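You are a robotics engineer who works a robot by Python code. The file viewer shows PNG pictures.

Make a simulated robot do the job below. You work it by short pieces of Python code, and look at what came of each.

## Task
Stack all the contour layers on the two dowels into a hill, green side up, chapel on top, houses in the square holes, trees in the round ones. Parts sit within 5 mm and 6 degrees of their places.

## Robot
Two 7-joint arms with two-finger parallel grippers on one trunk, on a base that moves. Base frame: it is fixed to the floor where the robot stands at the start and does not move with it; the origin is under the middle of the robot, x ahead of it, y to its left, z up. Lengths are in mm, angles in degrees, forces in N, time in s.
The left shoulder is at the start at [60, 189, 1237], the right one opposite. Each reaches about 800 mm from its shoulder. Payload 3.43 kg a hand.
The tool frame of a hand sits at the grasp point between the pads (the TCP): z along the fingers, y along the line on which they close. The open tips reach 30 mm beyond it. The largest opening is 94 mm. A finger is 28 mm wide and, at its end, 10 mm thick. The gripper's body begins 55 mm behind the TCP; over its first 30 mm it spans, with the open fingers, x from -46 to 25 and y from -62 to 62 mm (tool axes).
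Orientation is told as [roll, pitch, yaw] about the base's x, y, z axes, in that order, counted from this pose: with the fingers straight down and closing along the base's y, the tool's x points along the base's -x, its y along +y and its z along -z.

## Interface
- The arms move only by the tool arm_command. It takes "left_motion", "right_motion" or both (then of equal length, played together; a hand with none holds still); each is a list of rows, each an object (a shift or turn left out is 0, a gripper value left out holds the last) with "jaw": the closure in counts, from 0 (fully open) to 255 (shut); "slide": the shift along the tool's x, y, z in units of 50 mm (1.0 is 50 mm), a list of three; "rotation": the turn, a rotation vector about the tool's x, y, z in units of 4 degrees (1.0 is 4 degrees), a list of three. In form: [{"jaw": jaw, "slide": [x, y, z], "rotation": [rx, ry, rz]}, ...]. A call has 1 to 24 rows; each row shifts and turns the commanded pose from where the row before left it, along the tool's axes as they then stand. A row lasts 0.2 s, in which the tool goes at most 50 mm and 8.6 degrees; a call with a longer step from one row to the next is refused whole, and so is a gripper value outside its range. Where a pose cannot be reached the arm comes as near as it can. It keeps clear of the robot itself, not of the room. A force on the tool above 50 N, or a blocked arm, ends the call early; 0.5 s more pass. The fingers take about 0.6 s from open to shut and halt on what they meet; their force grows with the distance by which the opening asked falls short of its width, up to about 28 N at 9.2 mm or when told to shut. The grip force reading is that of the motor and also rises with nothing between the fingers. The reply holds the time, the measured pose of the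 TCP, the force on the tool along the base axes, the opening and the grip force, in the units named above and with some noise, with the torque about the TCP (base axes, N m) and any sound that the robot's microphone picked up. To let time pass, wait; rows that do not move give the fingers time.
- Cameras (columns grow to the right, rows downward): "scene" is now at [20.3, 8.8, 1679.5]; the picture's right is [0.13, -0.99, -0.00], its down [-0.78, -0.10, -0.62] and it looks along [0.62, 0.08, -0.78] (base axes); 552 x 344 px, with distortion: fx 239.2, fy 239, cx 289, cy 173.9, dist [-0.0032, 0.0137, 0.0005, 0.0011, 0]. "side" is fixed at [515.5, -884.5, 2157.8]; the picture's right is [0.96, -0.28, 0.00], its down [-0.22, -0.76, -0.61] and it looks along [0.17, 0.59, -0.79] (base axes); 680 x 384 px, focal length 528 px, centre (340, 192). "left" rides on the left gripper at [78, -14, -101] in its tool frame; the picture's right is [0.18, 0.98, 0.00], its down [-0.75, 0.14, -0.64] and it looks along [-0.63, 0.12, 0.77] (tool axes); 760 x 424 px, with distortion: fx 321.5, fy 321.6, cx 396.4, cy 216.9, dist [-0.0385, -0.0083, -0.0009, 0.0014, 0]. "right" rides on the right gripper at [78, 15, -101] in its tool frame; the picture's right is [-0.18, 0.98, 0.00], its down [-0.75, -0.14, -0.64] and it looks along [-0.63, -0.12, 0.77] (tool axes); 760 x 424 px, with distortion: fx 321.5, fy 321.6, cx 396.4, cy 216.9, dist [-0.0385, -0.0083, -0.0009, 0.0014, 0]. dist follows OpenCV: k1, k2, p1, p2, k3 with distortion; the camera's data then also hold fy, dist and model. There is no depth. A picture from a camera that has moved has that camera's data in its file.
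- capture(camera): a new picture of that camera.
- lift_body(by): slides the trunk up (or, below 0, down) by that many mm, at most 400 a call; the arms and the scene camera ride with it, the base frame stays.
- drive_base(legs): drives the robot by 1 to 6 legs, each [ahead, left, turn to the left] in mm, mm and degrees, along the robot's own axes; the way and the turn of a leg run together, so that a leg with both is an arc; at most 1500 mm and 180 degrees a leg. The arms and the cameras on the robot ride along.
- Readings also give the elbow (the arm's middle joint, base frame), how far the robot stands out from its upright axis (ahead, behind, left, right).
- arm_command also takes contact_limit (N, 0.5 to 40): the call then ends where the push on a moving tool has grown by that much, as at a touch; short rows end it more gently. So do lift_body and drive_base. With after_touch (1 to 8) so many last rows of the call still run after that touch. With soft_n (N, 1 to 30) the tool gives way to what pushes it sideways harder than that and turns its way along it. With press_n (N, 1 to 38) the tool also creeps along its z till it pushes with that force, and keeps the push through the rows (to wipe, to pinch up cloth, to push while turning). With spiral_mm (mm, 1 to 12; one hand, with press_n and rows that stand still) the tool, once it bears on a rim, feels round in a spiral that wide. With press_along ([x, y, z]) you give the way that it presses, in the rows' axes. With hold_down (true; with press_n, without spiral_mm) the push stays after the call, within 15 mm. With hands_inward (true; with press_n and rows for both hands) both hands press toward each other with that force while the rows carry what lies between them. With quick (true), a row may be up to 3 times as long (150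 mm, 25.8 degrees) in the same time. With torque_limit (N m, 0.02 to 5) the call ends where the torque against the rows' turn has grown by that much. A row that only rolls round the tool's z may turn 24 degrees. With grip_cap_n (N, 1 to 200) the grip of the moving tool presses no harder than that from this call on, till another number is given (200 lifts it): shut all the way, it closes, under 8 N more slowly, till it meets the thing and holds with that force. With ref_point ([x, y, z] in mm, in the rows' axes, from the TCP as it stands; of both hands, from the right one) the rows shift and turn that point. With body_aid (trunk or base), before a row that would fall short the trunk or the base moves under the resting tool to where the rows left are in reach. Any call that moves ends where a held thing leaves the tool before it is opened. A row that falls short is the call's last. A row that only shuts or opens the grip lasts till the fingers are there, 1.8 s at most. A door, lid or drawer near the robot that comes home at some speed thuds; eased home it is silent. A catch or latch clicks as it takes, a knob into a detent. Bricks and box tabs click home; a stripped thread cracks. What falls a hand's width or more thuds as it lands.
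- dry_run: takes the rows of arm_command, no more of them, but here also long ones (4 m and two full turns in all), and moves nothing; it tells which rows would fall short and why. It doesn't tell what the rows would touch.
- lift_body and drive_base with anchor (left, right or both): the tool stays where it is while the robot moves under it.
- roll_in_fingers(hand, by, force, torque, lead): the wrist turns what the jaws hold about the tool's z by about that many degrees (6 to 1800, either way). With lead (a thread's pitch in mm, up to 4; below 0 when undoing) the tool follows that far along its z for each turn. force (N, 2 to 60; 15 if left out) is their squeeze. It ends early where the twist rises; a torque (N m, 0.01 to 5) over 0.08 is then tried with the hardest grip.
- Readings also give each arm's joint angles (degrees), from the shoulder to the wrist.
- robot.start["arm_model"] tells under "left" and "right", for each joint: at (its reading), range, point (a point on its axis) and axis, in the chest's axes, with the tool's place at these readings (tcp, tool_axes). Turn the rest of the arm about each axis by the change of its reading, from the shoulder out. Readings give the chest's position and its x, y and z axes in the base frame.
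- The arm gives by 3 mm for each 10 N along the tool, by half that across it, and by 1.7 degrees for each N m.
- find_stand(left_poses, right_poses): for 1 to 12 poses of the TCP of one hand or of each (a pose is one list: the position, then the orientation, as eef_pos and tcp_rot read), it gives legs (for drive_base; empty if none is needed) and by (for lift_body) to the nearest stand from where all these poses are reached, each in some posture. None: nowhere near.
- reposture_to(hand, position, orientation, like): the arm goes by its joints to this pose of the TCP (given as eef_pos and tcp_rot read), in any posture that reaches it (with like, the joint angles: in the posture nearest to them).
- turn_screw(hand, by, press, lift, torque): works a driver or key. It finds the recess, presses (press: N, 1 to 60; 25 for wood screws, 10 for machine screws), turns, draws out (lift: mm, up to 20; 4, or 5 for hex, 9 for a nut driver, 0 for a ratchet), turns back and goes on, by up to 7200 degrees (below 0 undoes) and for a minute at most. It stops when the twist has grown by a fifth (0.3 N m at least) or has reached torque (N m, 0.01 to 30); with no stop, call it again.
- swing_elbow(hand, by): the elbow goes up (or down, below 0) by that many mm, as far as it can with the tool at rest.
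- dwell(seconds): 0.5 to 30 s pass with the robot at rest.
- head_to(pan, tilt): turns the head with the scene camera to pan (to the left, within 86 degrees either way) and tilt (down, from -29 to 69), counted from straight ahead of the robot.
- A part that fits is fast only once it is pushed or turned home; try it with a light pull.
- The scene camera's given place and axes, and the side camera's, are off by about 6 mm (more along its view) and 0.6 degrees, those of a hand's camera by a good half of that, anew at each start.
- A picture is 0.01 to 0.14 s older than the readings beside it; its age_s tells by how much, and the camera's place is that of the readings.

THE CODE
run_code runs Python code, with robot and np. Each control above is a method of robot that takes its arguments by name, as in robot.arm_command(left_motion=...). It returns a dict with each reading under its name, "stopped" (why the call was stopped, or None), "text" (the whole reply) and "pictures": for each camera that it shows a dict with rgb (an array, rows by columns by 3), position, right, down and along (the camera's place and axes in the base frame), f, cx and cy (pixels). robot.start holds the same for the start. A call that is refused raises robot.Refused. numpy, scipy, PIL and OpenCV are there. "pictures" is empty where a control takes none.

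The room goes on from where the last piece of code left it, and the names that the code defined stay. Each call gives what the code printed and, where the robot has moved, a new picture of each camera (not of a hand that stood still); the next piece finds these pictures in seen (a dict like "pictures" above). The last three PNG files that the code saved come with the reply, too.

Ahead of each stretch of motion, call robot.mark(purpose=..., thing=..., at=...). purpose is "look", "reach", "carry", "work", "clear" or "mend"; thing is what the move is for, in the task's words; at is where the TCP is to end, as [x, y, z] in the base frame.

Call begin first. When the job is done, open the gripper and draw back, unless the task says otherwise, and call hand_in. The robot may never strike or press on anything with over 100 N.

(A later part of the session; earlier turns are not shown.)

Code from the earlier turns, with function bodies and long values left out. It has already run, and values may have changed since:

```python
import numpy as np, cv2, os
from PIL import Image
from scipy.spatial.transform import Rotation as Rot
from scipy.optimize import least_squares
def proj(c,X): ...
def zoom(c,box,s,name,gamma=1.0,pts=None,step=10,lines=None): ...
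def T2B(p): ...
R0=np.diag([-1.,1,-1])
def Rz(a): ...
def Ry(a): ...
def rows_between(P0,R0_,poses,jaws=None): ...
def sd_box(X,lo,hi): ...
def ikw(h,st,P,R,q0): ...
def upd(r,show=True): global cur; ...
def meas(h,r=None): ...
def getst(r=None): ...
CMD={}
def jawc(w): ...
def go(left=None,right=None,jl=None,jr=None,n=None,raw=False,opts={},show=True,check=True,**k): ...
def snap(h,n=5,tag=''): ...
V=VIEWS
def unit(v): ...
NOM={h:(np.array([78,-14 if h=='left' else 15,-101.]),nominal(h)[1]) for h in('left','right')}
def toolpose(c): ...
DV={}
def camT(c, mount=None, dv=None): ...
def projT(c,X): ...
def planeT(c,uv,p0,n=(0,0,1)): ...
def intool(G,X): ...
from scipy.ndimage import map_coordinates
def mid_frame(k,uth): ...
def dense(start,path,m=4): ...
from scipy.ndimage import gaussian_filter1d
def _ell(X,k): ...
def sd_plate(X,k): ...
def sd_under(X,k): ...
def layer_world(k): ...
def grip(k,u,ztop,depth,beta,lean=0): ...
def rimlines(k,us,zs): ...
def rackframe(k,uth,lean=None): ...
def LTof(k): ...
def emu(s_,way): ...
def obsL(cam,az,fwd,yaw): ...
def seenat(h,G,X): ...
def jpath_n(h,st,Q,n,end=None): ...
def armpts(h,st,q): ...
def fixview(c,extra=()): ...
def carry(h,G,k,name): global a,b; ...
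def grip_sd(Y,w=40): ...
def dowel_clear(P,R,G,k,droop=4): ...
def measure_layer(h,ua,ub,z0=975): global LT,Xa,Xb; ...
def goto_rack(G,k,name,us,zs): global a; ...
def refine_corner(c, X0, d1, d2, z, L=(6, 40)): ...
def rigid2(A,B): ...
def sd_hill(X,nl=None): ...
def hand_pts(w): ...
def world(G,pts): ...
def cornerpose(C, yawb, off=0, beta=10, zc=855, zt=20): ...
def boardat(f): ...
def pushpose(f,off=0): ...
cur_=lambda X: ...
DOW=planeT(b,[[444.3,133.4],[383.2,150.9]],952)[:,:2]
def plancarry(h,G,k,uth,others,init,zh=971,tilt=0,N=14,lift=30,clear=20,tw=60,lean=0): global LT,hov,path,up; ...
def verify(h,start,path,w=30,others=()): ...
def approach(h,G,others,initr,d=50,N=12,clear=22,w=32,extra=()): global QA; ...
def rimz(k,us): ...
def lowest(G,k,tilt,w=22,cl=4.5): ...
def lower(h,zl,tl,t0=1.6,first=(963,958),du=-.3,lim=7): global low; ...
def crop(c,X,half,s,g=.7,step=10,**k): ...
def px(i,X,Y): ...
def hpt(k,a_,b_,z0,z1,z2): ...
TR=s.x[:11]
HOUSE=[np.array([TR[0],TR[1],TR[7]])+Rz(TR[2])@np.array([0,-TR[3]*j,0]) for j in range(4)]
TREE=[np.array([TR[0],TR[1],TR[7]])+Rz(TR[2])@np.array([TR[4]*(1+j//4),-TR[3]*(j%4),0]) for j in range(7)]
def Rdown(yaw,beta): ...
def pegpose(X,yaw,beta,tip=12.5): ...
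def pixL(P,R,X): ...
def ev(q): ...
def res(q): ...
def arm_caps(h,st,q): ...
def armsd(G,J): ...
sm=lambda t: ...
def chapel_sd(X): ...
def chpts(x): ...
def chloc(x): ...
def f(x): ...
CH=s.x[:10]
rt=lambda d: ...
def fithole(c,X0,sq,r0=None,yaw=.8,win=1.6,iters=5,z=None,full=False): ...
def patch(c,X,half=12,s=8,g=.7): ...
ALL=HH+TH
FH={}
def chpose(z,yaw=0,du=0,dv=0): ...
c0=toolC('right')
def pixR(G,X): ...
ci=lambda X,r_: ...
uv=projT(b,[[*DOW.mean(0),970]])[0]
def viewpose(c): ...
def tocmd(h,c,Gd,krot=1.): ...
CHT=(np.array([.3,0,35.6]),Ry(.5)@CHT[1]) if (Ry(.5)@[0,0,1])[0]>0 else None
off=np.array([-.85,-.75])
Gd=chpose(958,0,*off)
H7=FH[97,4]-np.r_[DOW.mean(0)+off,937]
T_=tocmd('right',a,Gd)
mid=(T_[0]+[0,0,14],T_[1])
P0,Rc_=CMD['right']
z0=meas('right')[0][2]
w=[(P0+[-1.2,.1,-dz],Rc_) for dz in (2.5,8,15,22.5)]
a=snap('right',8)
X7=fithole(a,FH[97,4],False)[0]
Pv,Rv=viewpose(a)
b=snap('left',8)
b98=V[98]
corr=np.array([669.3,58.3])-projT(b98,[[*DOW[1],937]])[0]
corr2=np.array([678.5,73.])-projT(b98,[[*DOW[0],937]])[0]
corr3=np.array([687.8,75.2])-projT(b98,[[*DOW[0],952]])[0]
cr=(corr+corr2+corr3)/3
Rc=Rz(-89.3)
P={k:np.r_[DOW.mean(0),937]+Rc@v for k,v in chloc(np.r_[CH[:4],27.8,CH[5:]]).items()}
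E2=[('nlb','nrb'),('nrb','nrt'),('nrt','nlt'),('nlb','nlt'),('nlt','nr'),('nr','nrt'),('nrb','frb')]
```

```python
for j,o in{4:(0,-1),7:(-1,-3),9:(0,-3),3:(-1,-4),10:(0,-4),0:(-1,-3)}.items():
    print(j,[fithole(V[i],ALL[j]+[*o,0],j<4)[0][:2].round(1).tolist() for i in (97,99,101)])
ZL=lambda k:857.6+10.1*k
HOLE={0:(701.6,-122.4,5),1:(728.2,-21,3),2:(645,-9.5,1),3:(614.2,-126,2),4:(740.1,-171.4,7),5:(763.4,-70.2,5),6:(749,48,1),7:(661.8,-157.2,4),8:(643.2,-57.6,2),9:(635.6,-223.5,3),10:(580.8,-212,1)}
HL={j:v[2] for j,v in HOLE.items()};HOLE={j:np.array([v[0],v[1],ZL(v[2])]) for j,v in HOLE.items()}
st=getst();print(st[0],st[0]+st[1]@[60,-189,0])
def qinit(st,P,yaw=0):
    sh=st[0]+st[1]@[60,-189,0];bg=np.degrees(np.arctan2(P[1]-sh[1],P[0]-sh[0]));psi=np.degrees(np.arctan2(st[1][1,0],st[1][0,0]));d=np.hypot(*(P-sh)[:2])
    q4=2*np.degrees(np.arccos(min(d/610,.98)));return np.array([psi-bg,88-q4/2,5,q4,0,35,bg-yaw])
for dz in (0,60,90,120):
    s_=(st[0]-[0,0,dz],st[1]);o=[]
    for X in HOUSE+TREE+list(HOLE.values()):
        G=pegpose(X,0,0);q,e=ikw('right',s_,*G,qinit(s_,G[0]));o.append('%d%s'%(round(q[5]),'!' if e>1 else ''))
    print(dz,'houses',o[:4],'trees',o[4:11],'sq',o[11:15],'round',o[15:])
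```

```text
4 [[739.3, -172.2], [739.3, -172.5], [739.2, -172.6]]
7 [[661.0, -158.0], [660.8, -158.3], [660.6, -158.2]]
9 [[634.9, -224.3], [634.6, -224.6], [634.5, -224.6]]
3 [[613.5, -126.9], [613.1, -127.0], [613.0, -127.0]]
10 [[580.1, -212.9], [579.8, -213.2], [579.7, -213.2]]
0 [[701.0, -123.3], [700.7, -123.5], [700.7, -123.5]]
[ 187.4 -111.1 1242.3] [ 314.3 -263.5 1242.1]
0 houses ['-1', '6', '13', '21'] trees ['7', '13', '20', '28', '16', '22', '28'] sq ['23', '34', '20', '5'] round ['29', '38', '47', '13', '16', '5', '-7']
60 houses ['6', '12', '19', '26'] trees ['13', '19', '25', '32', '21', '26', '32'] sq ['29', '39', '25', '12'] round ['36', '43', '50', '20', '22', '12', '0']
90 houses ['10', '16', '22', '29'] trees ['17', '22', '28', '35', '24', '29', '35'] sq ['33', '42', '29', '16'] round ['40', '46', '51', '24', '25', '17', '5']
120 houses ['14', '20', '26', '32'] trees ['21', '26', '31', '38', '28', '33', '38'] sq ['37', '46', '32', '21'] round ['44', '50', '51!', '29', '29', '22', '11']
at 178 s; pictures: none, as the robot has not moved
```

```python
CHP=(np.r_[DOW.mean(0),938.5],Rz(-89.3))
def boxpts(lo,hi,st=5):
    ax=[np.linspace(l,h,max(2,int(np.ceil((h-l)/st))+1)) for l,h in zip(lo,hi)];g=np.stack(np.meshgrid(*ax),-1).reshape(-1,3)
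    return g[((g==np.array(lo))|(g==np.array(hi))).any(1)]
PCH=np.r_[boxpts((-36,-14,0),(36,14,18),7),boxpts((18,-14,18),(36,14,52),7),[[x,0,31] for x in range(-36,19,6)],[[x,0,67] for x in(18,27,36)]]@CHP[1].T+CHP[0]
PHO=np.r_[boxpts((-8.8,-8.8,0),(8.8,8.8,19),6),[[x,0,27.5] for x in(-8.8,0,8.8)]]
PTR=np.array([[r_*np.cos(t),r_*np.sin(t),z] for r_,z in((4,5),(10.5,16),(10.5,27),(6,37),(1,46)) for t in np.arange(0,6.28,.785)])
OBJ={('h',j):HOUSE[j].copy() for j in range(4)};OBJ.update({('t',j):TREE[j].copy() for j in range(7)})
def obspts(skip=()): return np.concatenate([PCH]+[(PHO if k[0]=='h' else PTR)+X for k,X in OBJ.items() if k not in skip])
def hand_sd(Y,w,held=None):
    Ya=Y.copy();Ya[...,1]=np.abs(Y[...,1])
    d=[sd_box(Ya,(-14,w/2,3),(14,w/2+8.5,30)),sd_box(Ya,(-14,w/2-1,-55),(14,w/2+15,3)),sd_box(Y,(-46,-56,-135),(28,56,-55)),sd_box(Y,(0,-10,-150),(100,40,-92))]
    if held is not None: d.append(sd_box(Y,(-10.5,-10.5,-3),(10.5,10.5,held)))
    return np.minimum.reduce(d)
def hpts(w,held=None):
    p=np.r_[hand_pts(w),[[0,s*(w/2+t),30] for s in(-1,1) for t in(0,8.5)]]
    return p if held is None else np.r_[p,[[x,y,held] for x in(-5,5) for y in(-5,5)],[[x,y,held-9] for x in(-9,9) for y in(-9,9)]]
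def clearance(poses,w,held=None,skip=()):
    O=obspts(skip);out=[];ws=np.broadcast_to(w,len(poses))
    for (P,R),w_ in zip(poses,ws):
        X=world((P,R),hpts(w_,held));tray=sd_box(X,(515,-650,800),(690,-440,854)).min();rack=sd_box(X,(712,-740,800),(960,-430,864)).min()
        out.append([sd_hill(X).min(),hand_sd((O-P)@R,w_,held).min(),min(tray,rack)])
    return np.array(out)
def bez(A,B,h1,h2,side=0,n=60,d1=None,d2=None):
    from scipy.spatial.transform import Slerp
    t=np.linspace(0,1,n)[:,None];D=B[0]-A[0];Dh=D*[1,1,0];nrm=np.cross([0,0,1],unit(Dh))
    C=[A[0],A[0]+[0,0,h1],A[0]+Dh*.25+[0,0,h1*1.2+max(D[2],0)*.4]+nrm*side,B[0]-Dh*.25+[0,0,h2*1.2+max(-D[2],0)*.4]+nrm*side,B[0]+[0,0,h2*.8]-Dh*.02,B[0]]
    from math import comb
    P=sum(comb(5,i)*t**i*(1-t)**(5-i)*C[i] for i in range(6));s=np.r_[0,np.cumsum(np.linalg.norm(np.diff(P[:,:2],axis=0),axis=1))];s=s/s[-1]
    return list(zip(P,Slerp([0,1],Rot.from_matrix([A[1],B[1]]))(np.clip(sm(s),0,1)).as_matrix()))
def retime(W,vmax=42,wmax=7.5,v0=12,acc=11,v1=8):
    P=np.array([w[0] for w in W]);Rr=Rot.from_matrix([w[1] for w in W]);from scipy.spatial.transform import Slerp
    d=np.maximum(np.linalg.norm(np.diff(P,axis=0),axis=1),np.degrees((Rr[:-1].inv()*Rr[1:]).magnitude())*vmax/wmax)+1e-6;t=np.r_[0,np.cumsum(d)]
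    for n in range(2,60):
        v=np.minimum(vmax,np.minimum(v0+acc*np.arange(n),v1+acc*1.2*np.arange(n)[::-1]))
        if v.sum()>=t[-1]: break
    s=np.minimum(np.cumsum(v)/v.sum()*t[-1],t[-1])
    return list(zip(np.array([np.interp(s,t,P[:,j]) for j in range(3)]).T,Slerp(t,Rr)(s).as_matrix()))
def transit(S,rise,B,w,held=None,skip=(),need=14,verbose=True):
    A=(S[0]+[0,0,rise],S[1]);best=None
    for h1 in (8,20,35,50,70,95,120):
        for h2 in (0,10,25,45,70,100):
            for side in (0,30,-30):
                c=bez(A,B,h1,h2,side,n=26);P=np.array([p[0] for p in c]);L=np.linalg.norm(np.diff(P,axis=0),axis=1).sum()+abs(side)*.1
                if best is not None and L>=best[0]: continue
                cl=clearance(c,w,held,skip);d0=np.linalg.norm((P-P[0])[:,:2],axis=1)[:,None];d1=np.linalg.norm((P-P[-1])[:,:2],axis=1)[:,None]
                req=np.minimum(need,np.minimum(cl[0]-.3+d0*.5,cl[-1]-.3+d1*.5))
                if (cl>=req).all(): best=(L,h1,h2,side)
    W=[S]+bez(A,B,*best[1:]);path=retime(W);P_,R_=dense(S,path,3);cl=clearance(list(zip(P_,R_)),w,held,skip)
    if verbose: print('path',np.round(best).tolist(),'rows',len(path),'clear',cl.min(1)[::3].round(0).tolist())
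    return path
PRE=42
def prepose(G,d=PRE): return (G[0]+[0,0,d],G[1])
Gh=pegpose(HOUSE[0],TR[2],0);B_=prepose(Gh,PRE+100)
path=transit(CMD['right'],30,B_,42);print([p[0].round(0).tolist() for p in path])
print(robot.dry_run(right_motion=rows_between(*CMD['right'],path))['text'])
print('left lowest after -100',world(meas('left'),hand_pts(94))[:,2].min()-100)
```

```text
path [433.0, 120.0, 0.0, 0.0] rows 19 clear [6.0, 6.0, 7.0, 18.0, 41.0, 63.0, 75.0, 88.0, 101.0, 115.0, 129.0, 142.0, 156.0, 161.0, 149.0, 135.0, 122.0, 115.0, 116.0, 117.0]
[[789.0, -197.0, 987.0], [789.0, -197.0, 1009.0], [787.0, -200.0, 1040.0], [775.0, -213.0, 1076.0], [754.0, -237.0, 1098.0], [733.0, -260.0, 1103.0], [717.0, -279.0, 1103.0], [702.0, -295.0, 1100.0], [689.0, -310.0, 1097.0], [676.0, -325.0, 1092.0], [663.0, -339.0, 1087.0], [650.0, -354.0, 1081.0], [637.0, -369.0, 1075.0], [623.0, -385.0, 1068.0], [607.0, -403.0, 1060.0], [587.0, -425.0, 1051.0], [567.0, -448.0, 1042.0], [553.0, -463.0, 1039.0], [548.0, -468.0, 1038.0]]
every row is in reach
left lowest after -100 891.6110054828437
at 178 s; pictures: scene, side
```

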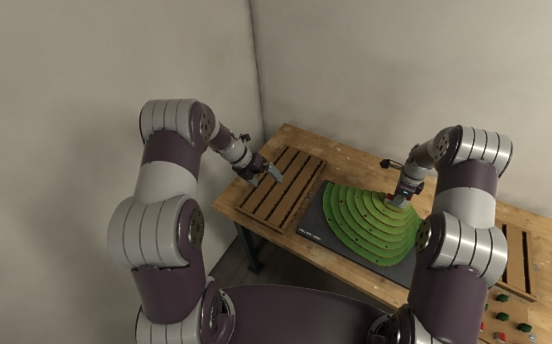

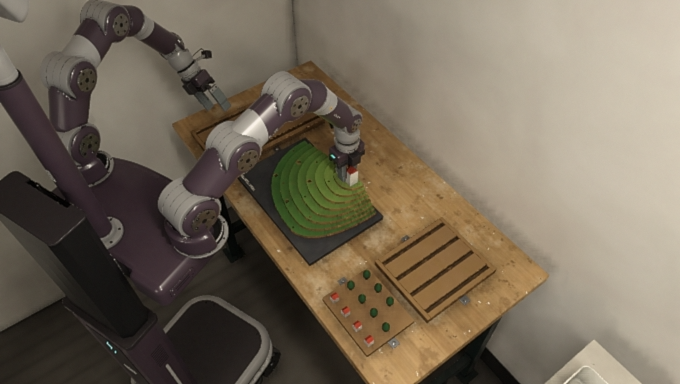

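```python
S=CMD['right'];path=transit(S,62,B_,42,need=12);print([p[0].round(0).tolist() for p in path])
robot.mark(purpose='clear',thing='chapel',at=list(T2B(S[0]+[0,0,62])))
path=[S]+path;j=[jawc(42)]+[None]*(len(path)-1);j[9]=jawc(32)
r=go(raw=True,right=path,jr=j)
b=snap('left',8);zoom(b,(uv[0]-45,uv[1]-40,uv[0]+65,uv[1]+40),10,'b.png',.7,lines=[projT(b98,[P[i],P[j]])+cr for i,j in E2])
```

```text
path [367.0, 20.0, 0.0, 0.0] rows 18 clear [6.0, 6.0, 7.0, 20.0, 16.0, 31.0, 49.0, 68.0, 87.0, 107.0, 125.0, 140.0, 136.0, 128.0, 119.0, 112.0, 111.0, 115.0, 117.0]
[[789.0, -197.0, 987.0], [789.0, -197.0, 1009.0], [788.0, -199.0, 1042.0], [762.0, -228.0, 1051.0], [738.0, -254.0, 1052.0], [721.0, -274.0, 1052.0], [706.0, -291.0, 1051.0], [692.0, -307.0, 1050.0], [679.0, -322.0, 1049.0], [666.0, -336.0, 1048.0], [652.0, -351.0, 1047.0], [639.0, -367.0, 1046.0], [625.0, -383.0, 1044.0], [608.0, -401.0, 1043.0], [589.0, -423.0, 1041.0], [567.0, -447.0, 1039.0], [554.0, -463.0, 1038.0], [548.0, -468.0, 1038.0]]
t 182.8 stopped: None
  left [ 583.8  224.  1046.2] [  29.1    7.6 -160.5] F [-0.3  0.4  0.8] T [-0.02, 0.02, -0.03] w 94.0 0.0 q [9.9, 29.7, 32.6, 81.8, 45.0, 45.0, 130.5]
  right [ 547.4 -469.  1038.4] [0.  0.  0.2] F [-0.5 -0.  -0.3] T [0.01, -0.04, 0.0] w 31.9 0.1 q [63.4, 24.9, 13.3, 123.5, 0.6, 18.2, -42.1]
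  > right joints allow a turn about the tool's z of: [210.0, -130.0]
  chest [213.5, -40.7, 1241.6]
   right rows 19 meas-cmd [-1.1 -0.5  0.1] [0.0, 0.0, -0.1]
at 183 s; pictures: scene, right, side, b.png
```

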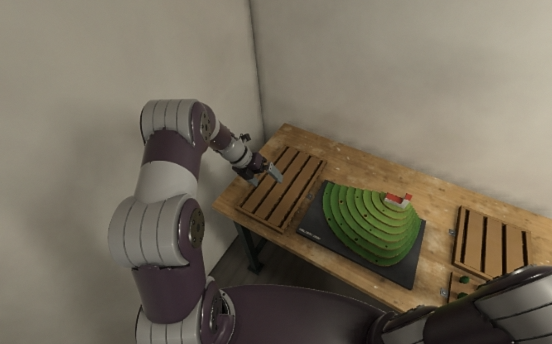

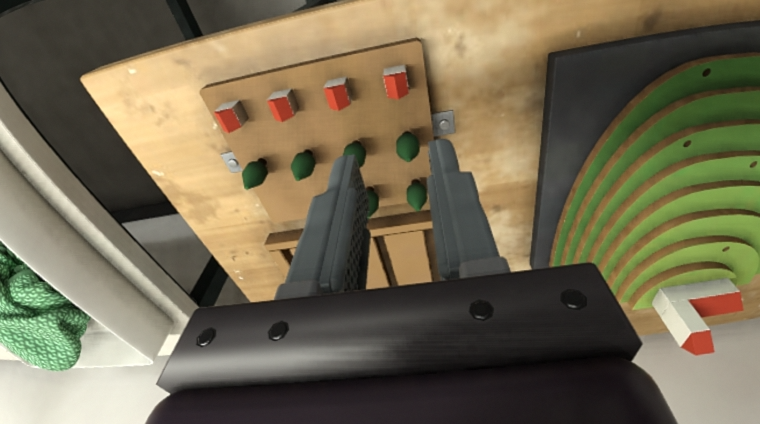

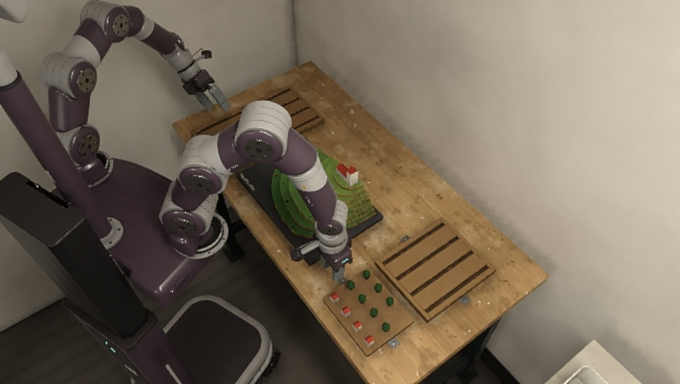

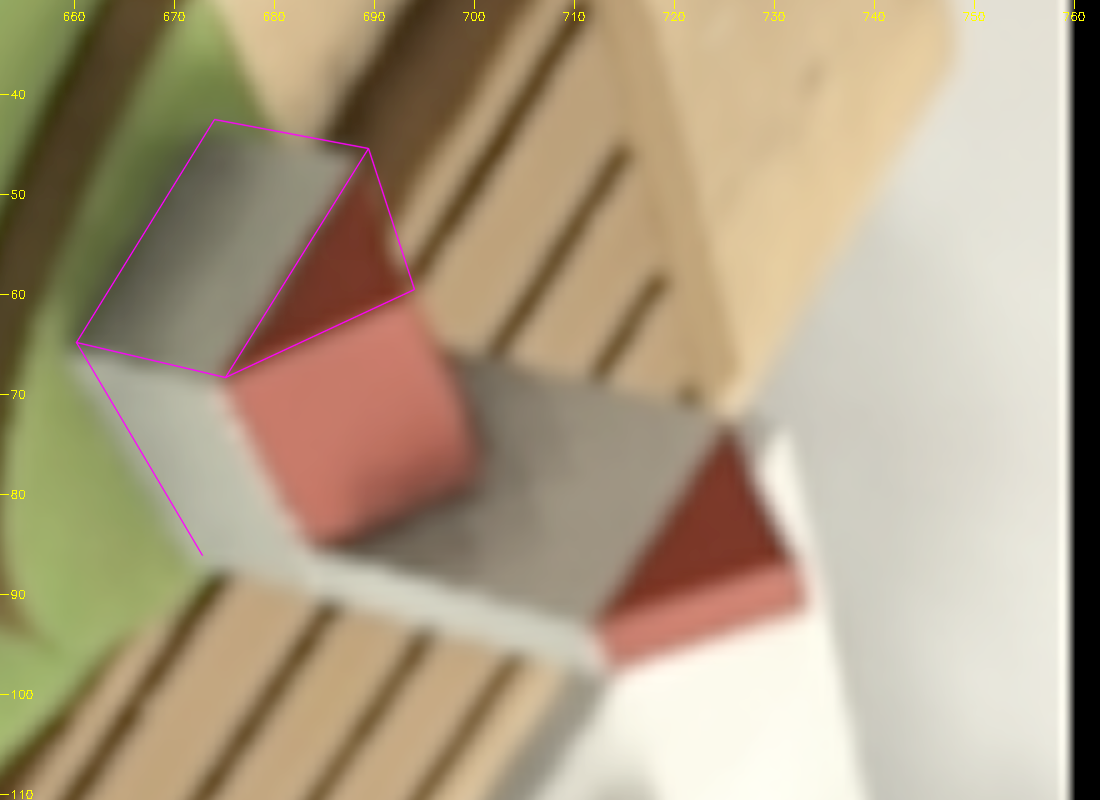

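```python
aT=snap('right',8);print(aT['id'],fixview(aT),DV.get(aT['id']))
robot.mark(purpose='reach',thing='house',at=list(T2B(Gh[0])))
r=robot.lift_body(by=-100);upd(r)
for h in CMD: CMD[h]=meas(h)
a=snap('right',8);print(a['id'],fixview(a),DV.get(a['id']));b=snap('left',8);print(b['id'],fixview(b))
HD=dict(a=17.3,b=17.2,z1=19.,z2=27.4)
def hloc(): return {k:hpt(k,HD['a'],HD['b'],0,HD['z1'],HD['z2']) for k in('nrb','nlb','nre','nle','nr','fr','fle','fre','flb','frb')}
HE=[('nrb','nlb'),('nrb','nre'),('nlb','nle'),('nre','nle'),('nre','nr'),('nle','nr'),('nr','fr'),('nle','fle'),('nre','fre'),('fle','fr'),('fre','fr')]
Ph=hloc();zoom(a,(345,70,435,160),12,'a.png',.7,lines=[projT(a,[HOUSE[0]+Rz(TR[2])@Ph[i],HOUSE[0]+Rz(TR[2])@Ph[j]]) for i,j in HE])
```

```text
104 2 [ 0.7  0.2 -0.4 -0.  -0.  -0. ]
t 184.8 stopped: None
  left [582.8 224.5 945.9] [  29.1    7.6 -160.5] F [ 0.4 -1.  -0.3] T [0.01, 0.04, -0.05] w 94.0 0.0 q [9.9, 29.2, 34.0, 80.9, 45.0, 45.0, 130.5]
  right [ 545.4 -469.   938.1] [-0.1  0.   0.1] F [ 0.6 -0.3  0.9] T [-0.01, -0.01, -0.01] w 31.9 0.2 q [63.5, 25.3, 13.0, 123.8, 0.3, 17.7, -41.7]
  chest [212.2, -40.2, 1143.3]
105 0 None
106 0
at 185 s; pictures: scene, right, left, side, a.png
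```

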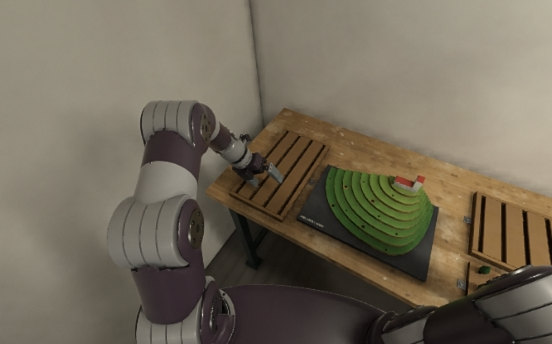

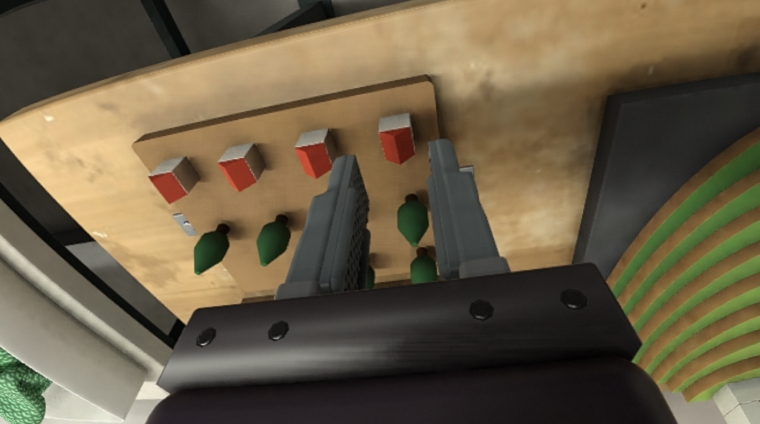

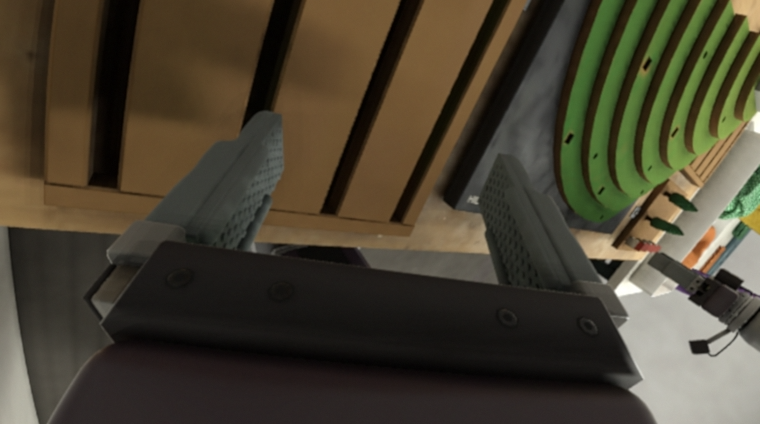

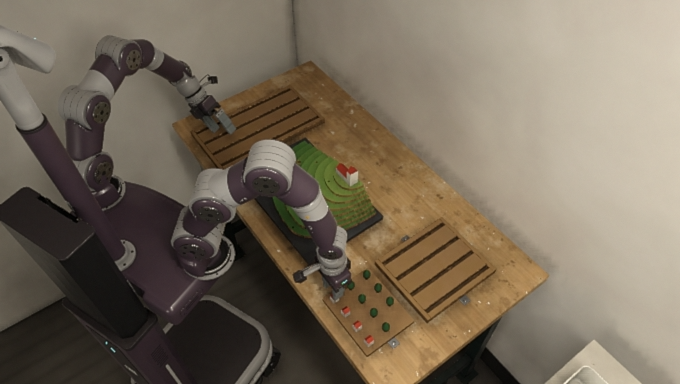

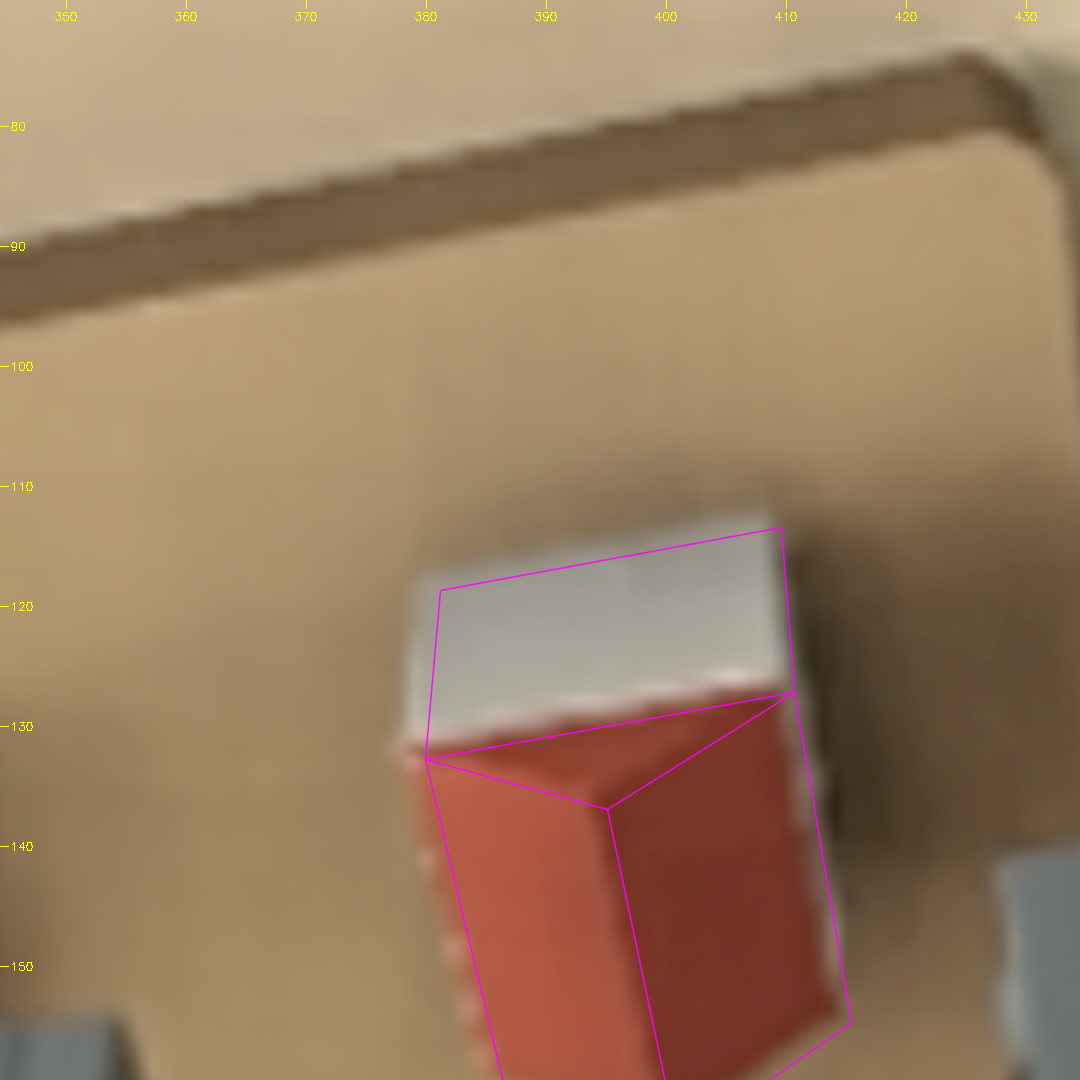

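```python
from scipy.spatial import ConvexHull
def hull2(U):
    h=ConvexHull(U);return U[h.vertices],h.equations
def edgepts(img,U,win=3.,step=1.5,minlen=0,corner=0,thr=3):
    Vx,_=hull2(U);Vn=np.roll(Vx,-1,0);L=np.linalg.norm(Vn-Vx,axis=1);t=np.r_[0,np.cumsum(L)];s=np.arange(.3,t[-1],step);i=np.searchsorted(t,s)-1;f=s-t[i]
    ok=(f>=corner)&(L[i]-f>=corner);i=i[ok];f=f[ok];d=(Vn-Vx)[i]/L[i,None];p=Vx[i]+d*f[:,None];n=np.c_[d[:,1],-d[:,0]]
    rr=np.arange(-win-1,win+1.01,.2);q=p[:,None]+n[:,None]*rr[None,:,None];pr=map_coordinates(img,[q[...,1].ravel(),q[...,0].ravel()],order=3,mode='nearest').reshape(len(p),-1)
    g=-gaussian_filter1d(pr,2.5,axis=1,order=1,mode='nearest')/.2;g[:,:4]=0;g[:,-4:]=0;mx=g.max(1);w=np.maximum(g-.55*mx[:,None],0)+1e-12;k=(w*rr).sum(1)/w.sum(1)
    H,W=img.shape;good=(mx>thr)&(p[:,0]>3)&(p[:,0]<W-3)&(p[:,1]>3)&(p[:,1]<H-3);return (p+n*k[:,None])[good]
def hulld(U,E):
    _,eq=hull2(U);return (E@eq[:,:2].T+eq[:,2]).max(1)
def fitsil(items,x0,prior=None,wins=(4,2.5,1.5),corner=0,fs=.25):
    # items: (img, fun(x)->pixels, keep(E)->mask or None)
    x=np.array(x0,float)
    for win in wins:
        Es=[]
        for img,fun,keep in items:
            E=edgepts(img,fun(x),win,corner=corner);Es.append(E if keep is None else E[keep(E)])
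        f=lambda x:np.concatenate([hulld(it[1](x),E) for it,E in zip(items,Es)]+([prior(x)] if prior else []))
        s=least_squares(f,x,loss='cauchy',f_scale=fs*win/1.5,diff_step=None,x_scale=1.,jac='3-point');x=s.x
    return x,float(np.median(np.abs(s.fun))),Es
red=lambda c:c['rgb'][...,0].astype(float)-c['rgb'][...,1]
dark=lambda c:-c['rgb'][...,0].astype(float)
def roof(a_,b_,z1,z2): return np.array([[x,y,z] for x in(-a_/2,a_/2) for y,z in((-b_/2,z1),(b_/2,z1),(0,z2))])
items=[]
for vi,c in enumerate((aT,a)):
    cc=camT(c);im=red(c)
    for j in range(4):
        items.append((im,(lambda x,cc=cc,j=j,vi=vi:proj(cc,T2B(HOUSE[j]+np.r_[x[4+3*j:6+3*j],0]+(x[16:19] if vi==0 else 0)+roof(*x[:4])@Rz(x[6+3*j]).T))),None))
x,e,Es=fitsil(items,[17.3,17.2,19,27.4]+[0,0,.3]*4+[0]*3,prior=lambda x:x[16:19]*.5,corner=2);print(x[:4].round(2),x[4:16].reshape(4,3).round(2),x[16:].round(2),e)
xh=x
zoom(a,(140,95,440,215),5,'a.png',.7,step=20,pts=np.concatenate(Es[4:]),lines=[np.r_[hull2(it[1](x))[0],hull2(it[1](x))[0][:1]] for it in items[4:]])
Image.fromarray(np.hstack([zoom(V[93],(70,105,190,215),7,None,.55),zoom(a,(175,195,295,305),7,None,.55)])).save('b.png')
```

```text
[17.5 17.6 16.7 25.4] [[ 0.5 -0.9  0.6]
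 [ 0.5 -1.2  0.4]
 [ 0.5 -1.5  0.2]
 [ 0.5 -1.8  0.5]] [ 0.8  0.  -0. ] 0.08391503097863051
at 185 s; pictures: a.png, b.png
```

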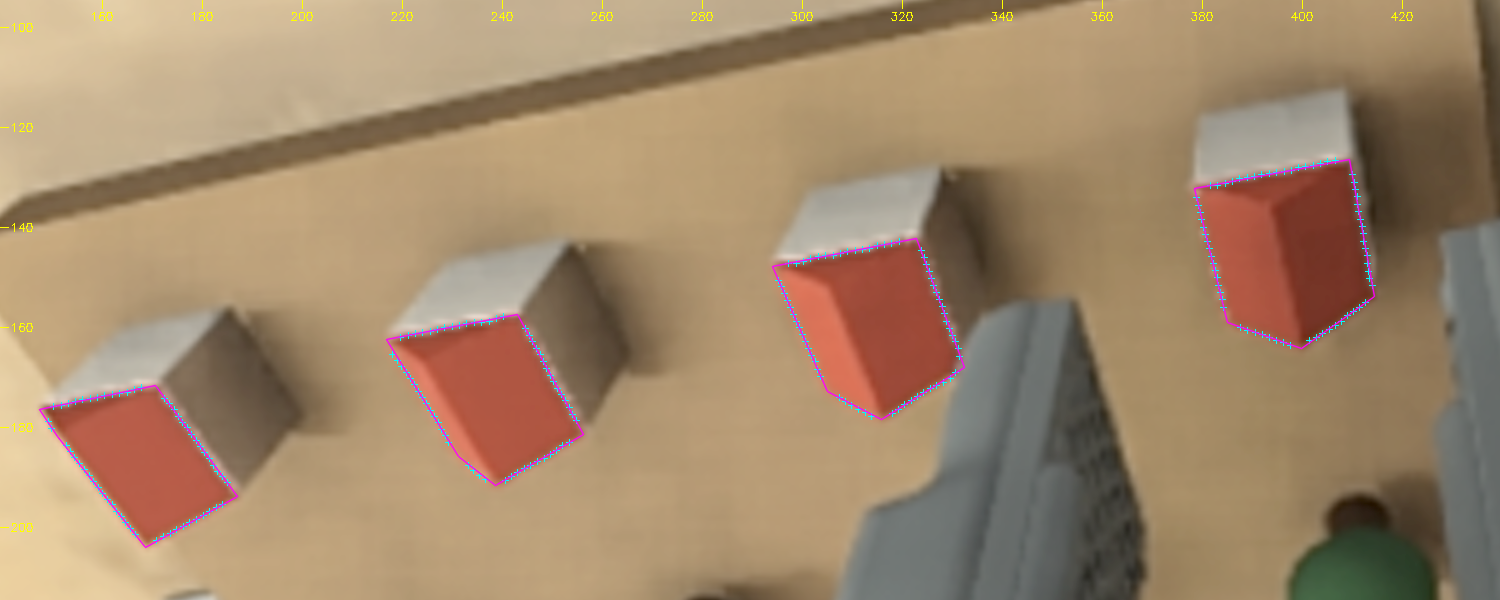

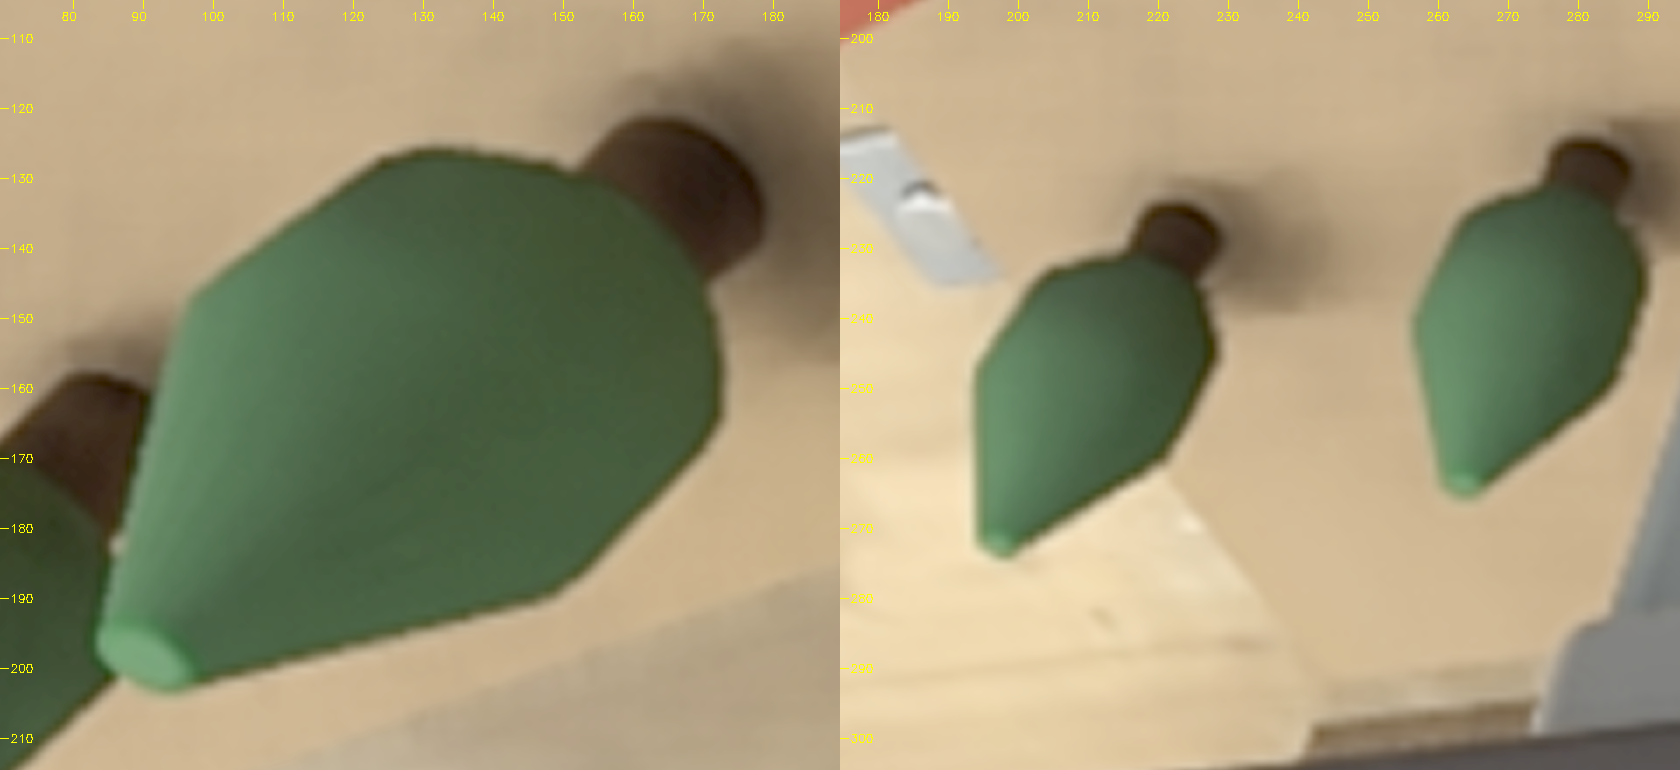

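```python
def vheight(c,pb,pt,zb):
    X=planeT(c,[pb],zb)[0];Y=planeT(c,[pt],X,(1,0,0))[0];return X.round(1),(Y[2]-zb).round(2)
def edge_at(c,col,r0,r1,ch=1,sgn=1):
    pr=c['rgb'][:,col-1:col+2,ch].astype(float).mean(1);rr=np.arange(r0,r1,.1);g=sgn*np.gradient(map_coordinates(pr,[rr],order=3));w=np.maximum(g-.5*g.max(),0);return (w*rr).sum()/w.sum()
for col,(rb,rt_) in{350:(88.8,95.6),380:(82.7,89.3),410:(76.6,83.2)}.items():
    eb=edge_at(a,col,rb-3,rb+3,1,-1);et=edge_at(a,col,rt_-3,rt_+3,1,1);print('tray',vheight(a,(col,eb),(col,et),839.1))
eb=edge_at(a,394,111,118,2,1);et=edge_at(a,394,126,132,2,-1);print(eb,et,'wall',vheight(a,(394,eb),(394,et),852))
an=np.linspace(0,2*np.pi,40,endpoint=False);CS=np.c_[np.cos(an),np.sin(an)]
def rings(rz): return np.concatenate([np.c_[r_*CS,np.full(40,z)] for r_,z in rz])
def crown(p): return rings([(p[0],p[1]),(p[2],p[3]),(p[2],p[4]),(p[5],p[6])])
items=[];lst=[(93,4),(91,4),(105,2),(105,3),(105,0),(104,0),(104,2),(104,3)]
for n_,(i,j) in enumerate(lst):
    c=V[i];cc=camT(c);im=c['rgb'][...,1].astype(float)-c['rgb'][...,0]*1.0
    items.append((im,(lambda x,cc=cc,j=j,n_=n_:proj(cc,T2B(np.r_[TREE[j][:2]+x[7+2*n_:9+2*n_],852]+crown(x[:7])))),None))
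x0=np.r_[6,10,10,18,28,2,46,np.tile([0,-1],len(lst))]
x,e,Es=fitsil(items,x0,wins=(5,4,2.5,1.5));print(x[:7].round(2),x[7:].reshape(-1,2).round(1).tolist(),e);TP=x[:7]
cl=lambda U:np.r_[hull2(U)[0],hull2(U)[0][:1]]
Image.fromarray(np.hstack([zoom(V[93],(70,105,190,215),7,None,.55,lines=[cl(items[0][1](x))]),zoom(a,(175,195,295,305),7,None,.55,lines=[cl(items[k][1](x)) for k in(2,3)])])).save('b.png')
```

```text
tray (array([ 523.6, -493.6,  839.1]), np.float64(12.94))
tray (array([ 523.6, -474.9,  839.1]), np.float64(12.66))
tray (array([ 523.7, -456.6,  839.1]), np.float64(12.48))
115.06695789957408 129.04519960827906 wall (array([ 539.8, -469.3,  852. ]), np.float64(19.33))
[ 7.3 16.9  9.9 20.9 32.7  1.9 50. ] [[-0.9, 3.8], [-0.3, 2.6], [-4.0, 2.4], [-4.1, 3.9], [-3.9, -0.4], [-1.5, -0.5], [-1.5, 0.9], [-1.6, 1.8]] 0.14468995735143153
at 185 s; pictures: b.png
```

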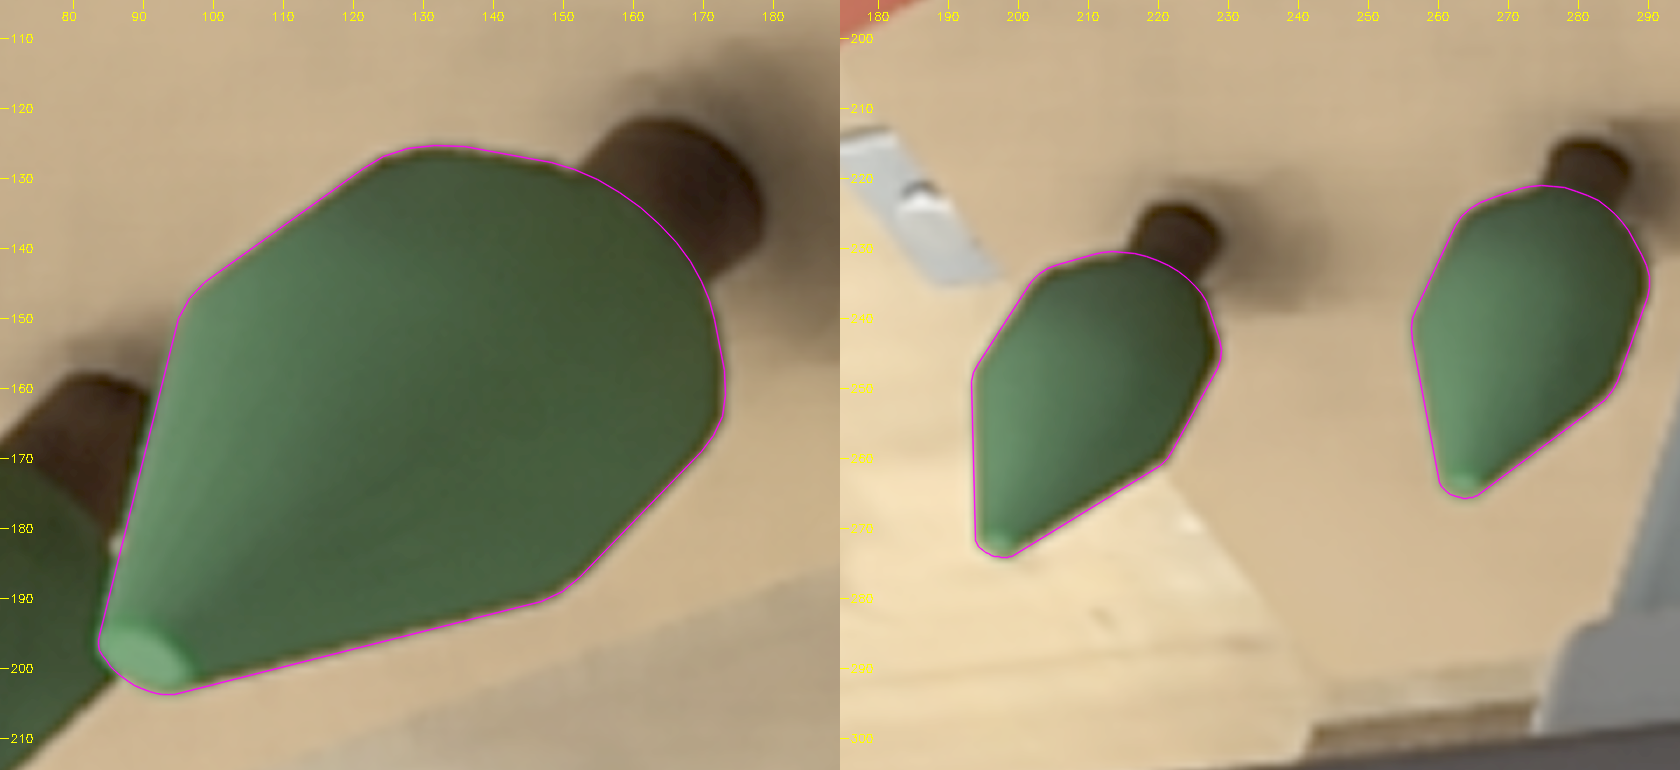

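```python
ZT=851.8;HD=dict(a=17.5,b=17.55,z1=19.3,z2=28.);RF_=roof(17.5,17.55,19.3,28.)
for k in OBJ: OBJ[k][2]=ZT
for X in HOUSE+TREE: X[2]=ZT
def see_house(c,X0,yaw0=.4,z=False):
    cc=camT(c);fun=lambda x:proj(cc,T2B(X0+[x[0],x[1],0]+RF_@Rz(x[2]).T))
    x,e,Es=fitsil([(red(c),fun,None)],[0,0,yaw0],wins=(6,4,2.5,1.5),corner=2);return X0+[x[0],x[1],0],x[2],e,len(Es[0])
def grab(G,c,name,wclose,cap=200):
    T_=tocmd('right',c,G,.7);robot.mark(purpose='reach',thing=name,at=list(T2B(G[0])))
    P0=CMD['right'][0];D=T_[0]-P0;from scipy.spatial.transform import Slerp
    sl=Slerp([0,1],Rot.from_matrix([CMD['right'][1],T_[1]]))
    w=[(P0+D*[fx,fx,fz],sl(fx).as_matrix()) for fx,fz in((.5,.2),(.9,.55),(1,.87),(1,1))]
    print('correction',D.round(1))
    return go(raw=True,right=w+[T_],jr=[None]*3+[jawc(wclose),255])
X,yw,e,n_=see_house(a,HOUSE[0]);print(X,yw,e,n_)
Gh=pegpose(X,yw,0,12.3);r=grab(Gh,a,'house',26)
a=snap('right',8);print(a['id'],fixview(a))
def held_house(c,x0=(0,0,42.3,0,0)):
    fun=lambda x:proj(c0,x[:3]+RF_@(Ry(x[3])@Rz(x[4])@R0).T)
    x,e,Es=fitsil([(red(c),fun,None)],x0,prior=lambda x:np.array([(x[2]-x0[2])*.15,x[3]*.1,x[4]*.1]),wins=(5,3,1.5),corner=2);return x,e,fun,Es
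x,e,fun,Es=held_house(a);print(x.round(2),e);print('by world',intool(viewpose(a),X))
zoom(a,(345,110,445,220),10,'a.png',.7,pts=Es[0],lines=[cl(fun(x))])
```

```text
[ 548.7 -469.3  851.8] 0.6244611598869078 0.08224256542749231 68
correction [  3.   -0.5 -43.3]
t 186.4 stopped: None
  left [583.2 224.3 945.4] [  29.1    7.6 -160.5] F [ 1.  -0.2  0.4] T [0.04, -0.01, -0.02] w 94.0 0.0 q [9.9, 29.3, 34.0, 80.9, 45.0, 45.0, 130.4]
  right [ 550.  -468.2  894.4] [-0.1  0.3  0.6] F [ 0.3 -0.2 -0.4] T [0.01, 0.01, 0.0] w 17.3 28.1 q [62.9, 32.0, 16.2, 120.3, -0.7, 11.5, -40.7]
  > right joints allow a turn about the tool's z of: [210.0, -130.0]
  chest [212.7, -40.2, 1143.3]
   right rows 5 meas-cmd [ 1.6  1.3 -0.4] [-0.06, 0.26, 0.13]
107 0
[-2.7 -2.  51.   4.   0.5] 0.11596079218944055
by world [ 1.6 -0.9 42.1]
at 186 s; pictures: scene, right, side, a.png
```

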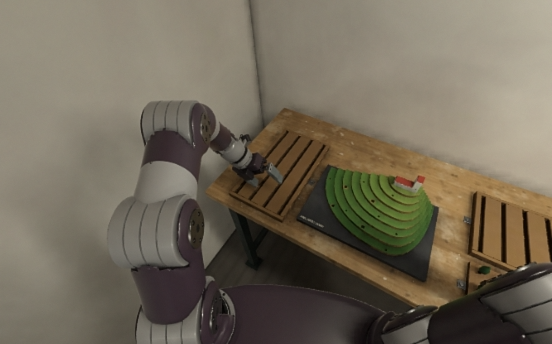

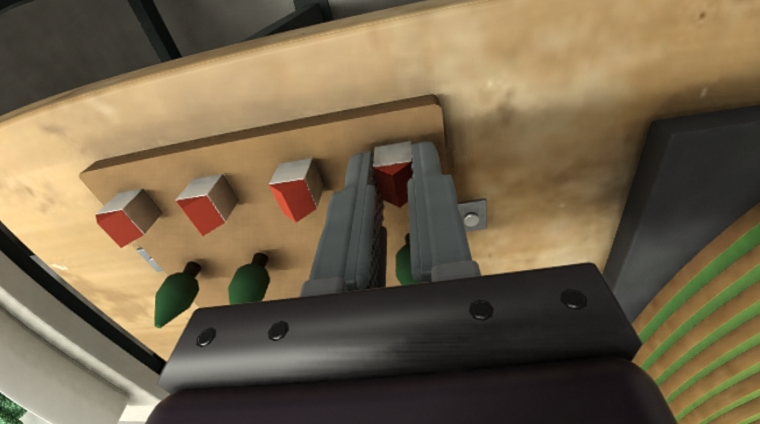

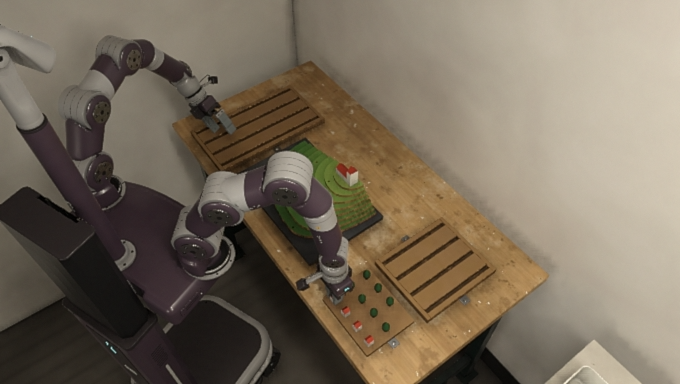

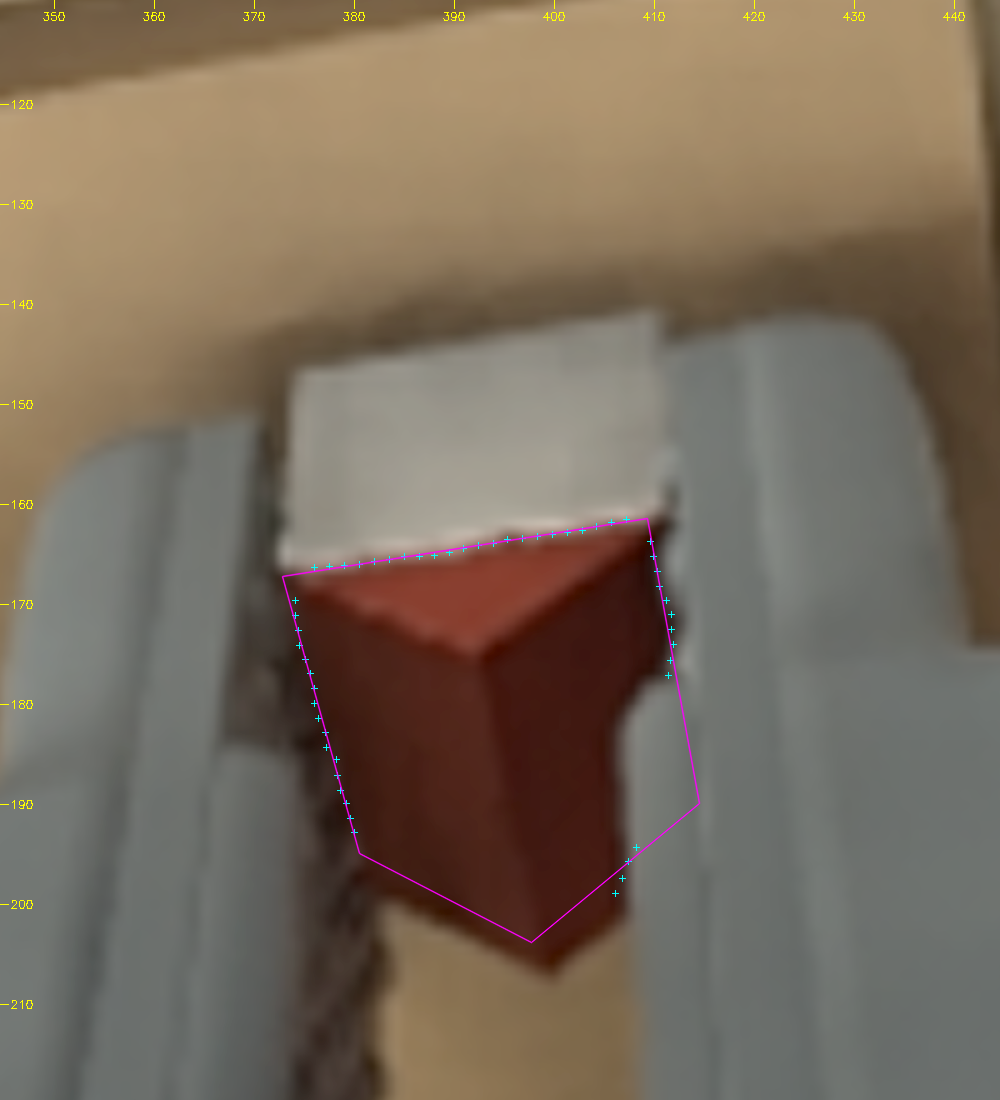

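```python
def view_shift(c,ref,idx):
    # shift that maps houses measured in view ref onto view c
    Xs=[see_house(ref,HOUSE[j]) for j in idx];cc=camT(c);im=red(c)
    items=[(im,(lambda x,X=X:proj(cc,T2B(X[0]+x+RF_@Rz(X[1]).T))),None) for X in Xs]
    return fitsil(items,[0,0,0],corner=2)[:2]
d,e=view_shift(a,V[105],[1,2,3]);print('shift',d.round(2),e,'in tool',intool(viewpose(a),X+d).round(2))
FACE=np.array([[-8.75,y,z] for y in(-8.8,8.8) for z in(0,19.3)])
def held_house(c,z,x0=(0,0,0)):
    fun=lambda x:proj(c0,np.array([x[0],x[1],z])+FACE@(Ry(x[2])@R0).T)
    im=c['rgb'][...,2].astype(float);x,e,Es=fitsil([(im,fun,lambda E:E[:,0]<E[:,0].max()-3.5)],x0,prior=lambda x:np.array([x[2]*.5]),wins=(7,4,1.5),corner=3);return x,e,fun,Es
zt=intool(viewpose(a),X+d)[2];x,e,fun,Es=held_house(a,zt);print(x.round(2),e)
Rh=Ry(x[2])@R0;zoom(a,(345,110,445,220),10,'a.png',.7,pts=Es[0],lines=[proj(c0,np.array([x[0],x[1],zt])+np.array([hloc()[i],hloc()[j]])@Rh.T) for i,j in HE])
```

```text
shift [1.  0.5 0.1] 0.09730975749963022 in tool [ 0.6 -0.4 42. ]
[ 0.8 -0.6 -0.1] 0.10117485930535963
at 186 s; pictures: a.png
```

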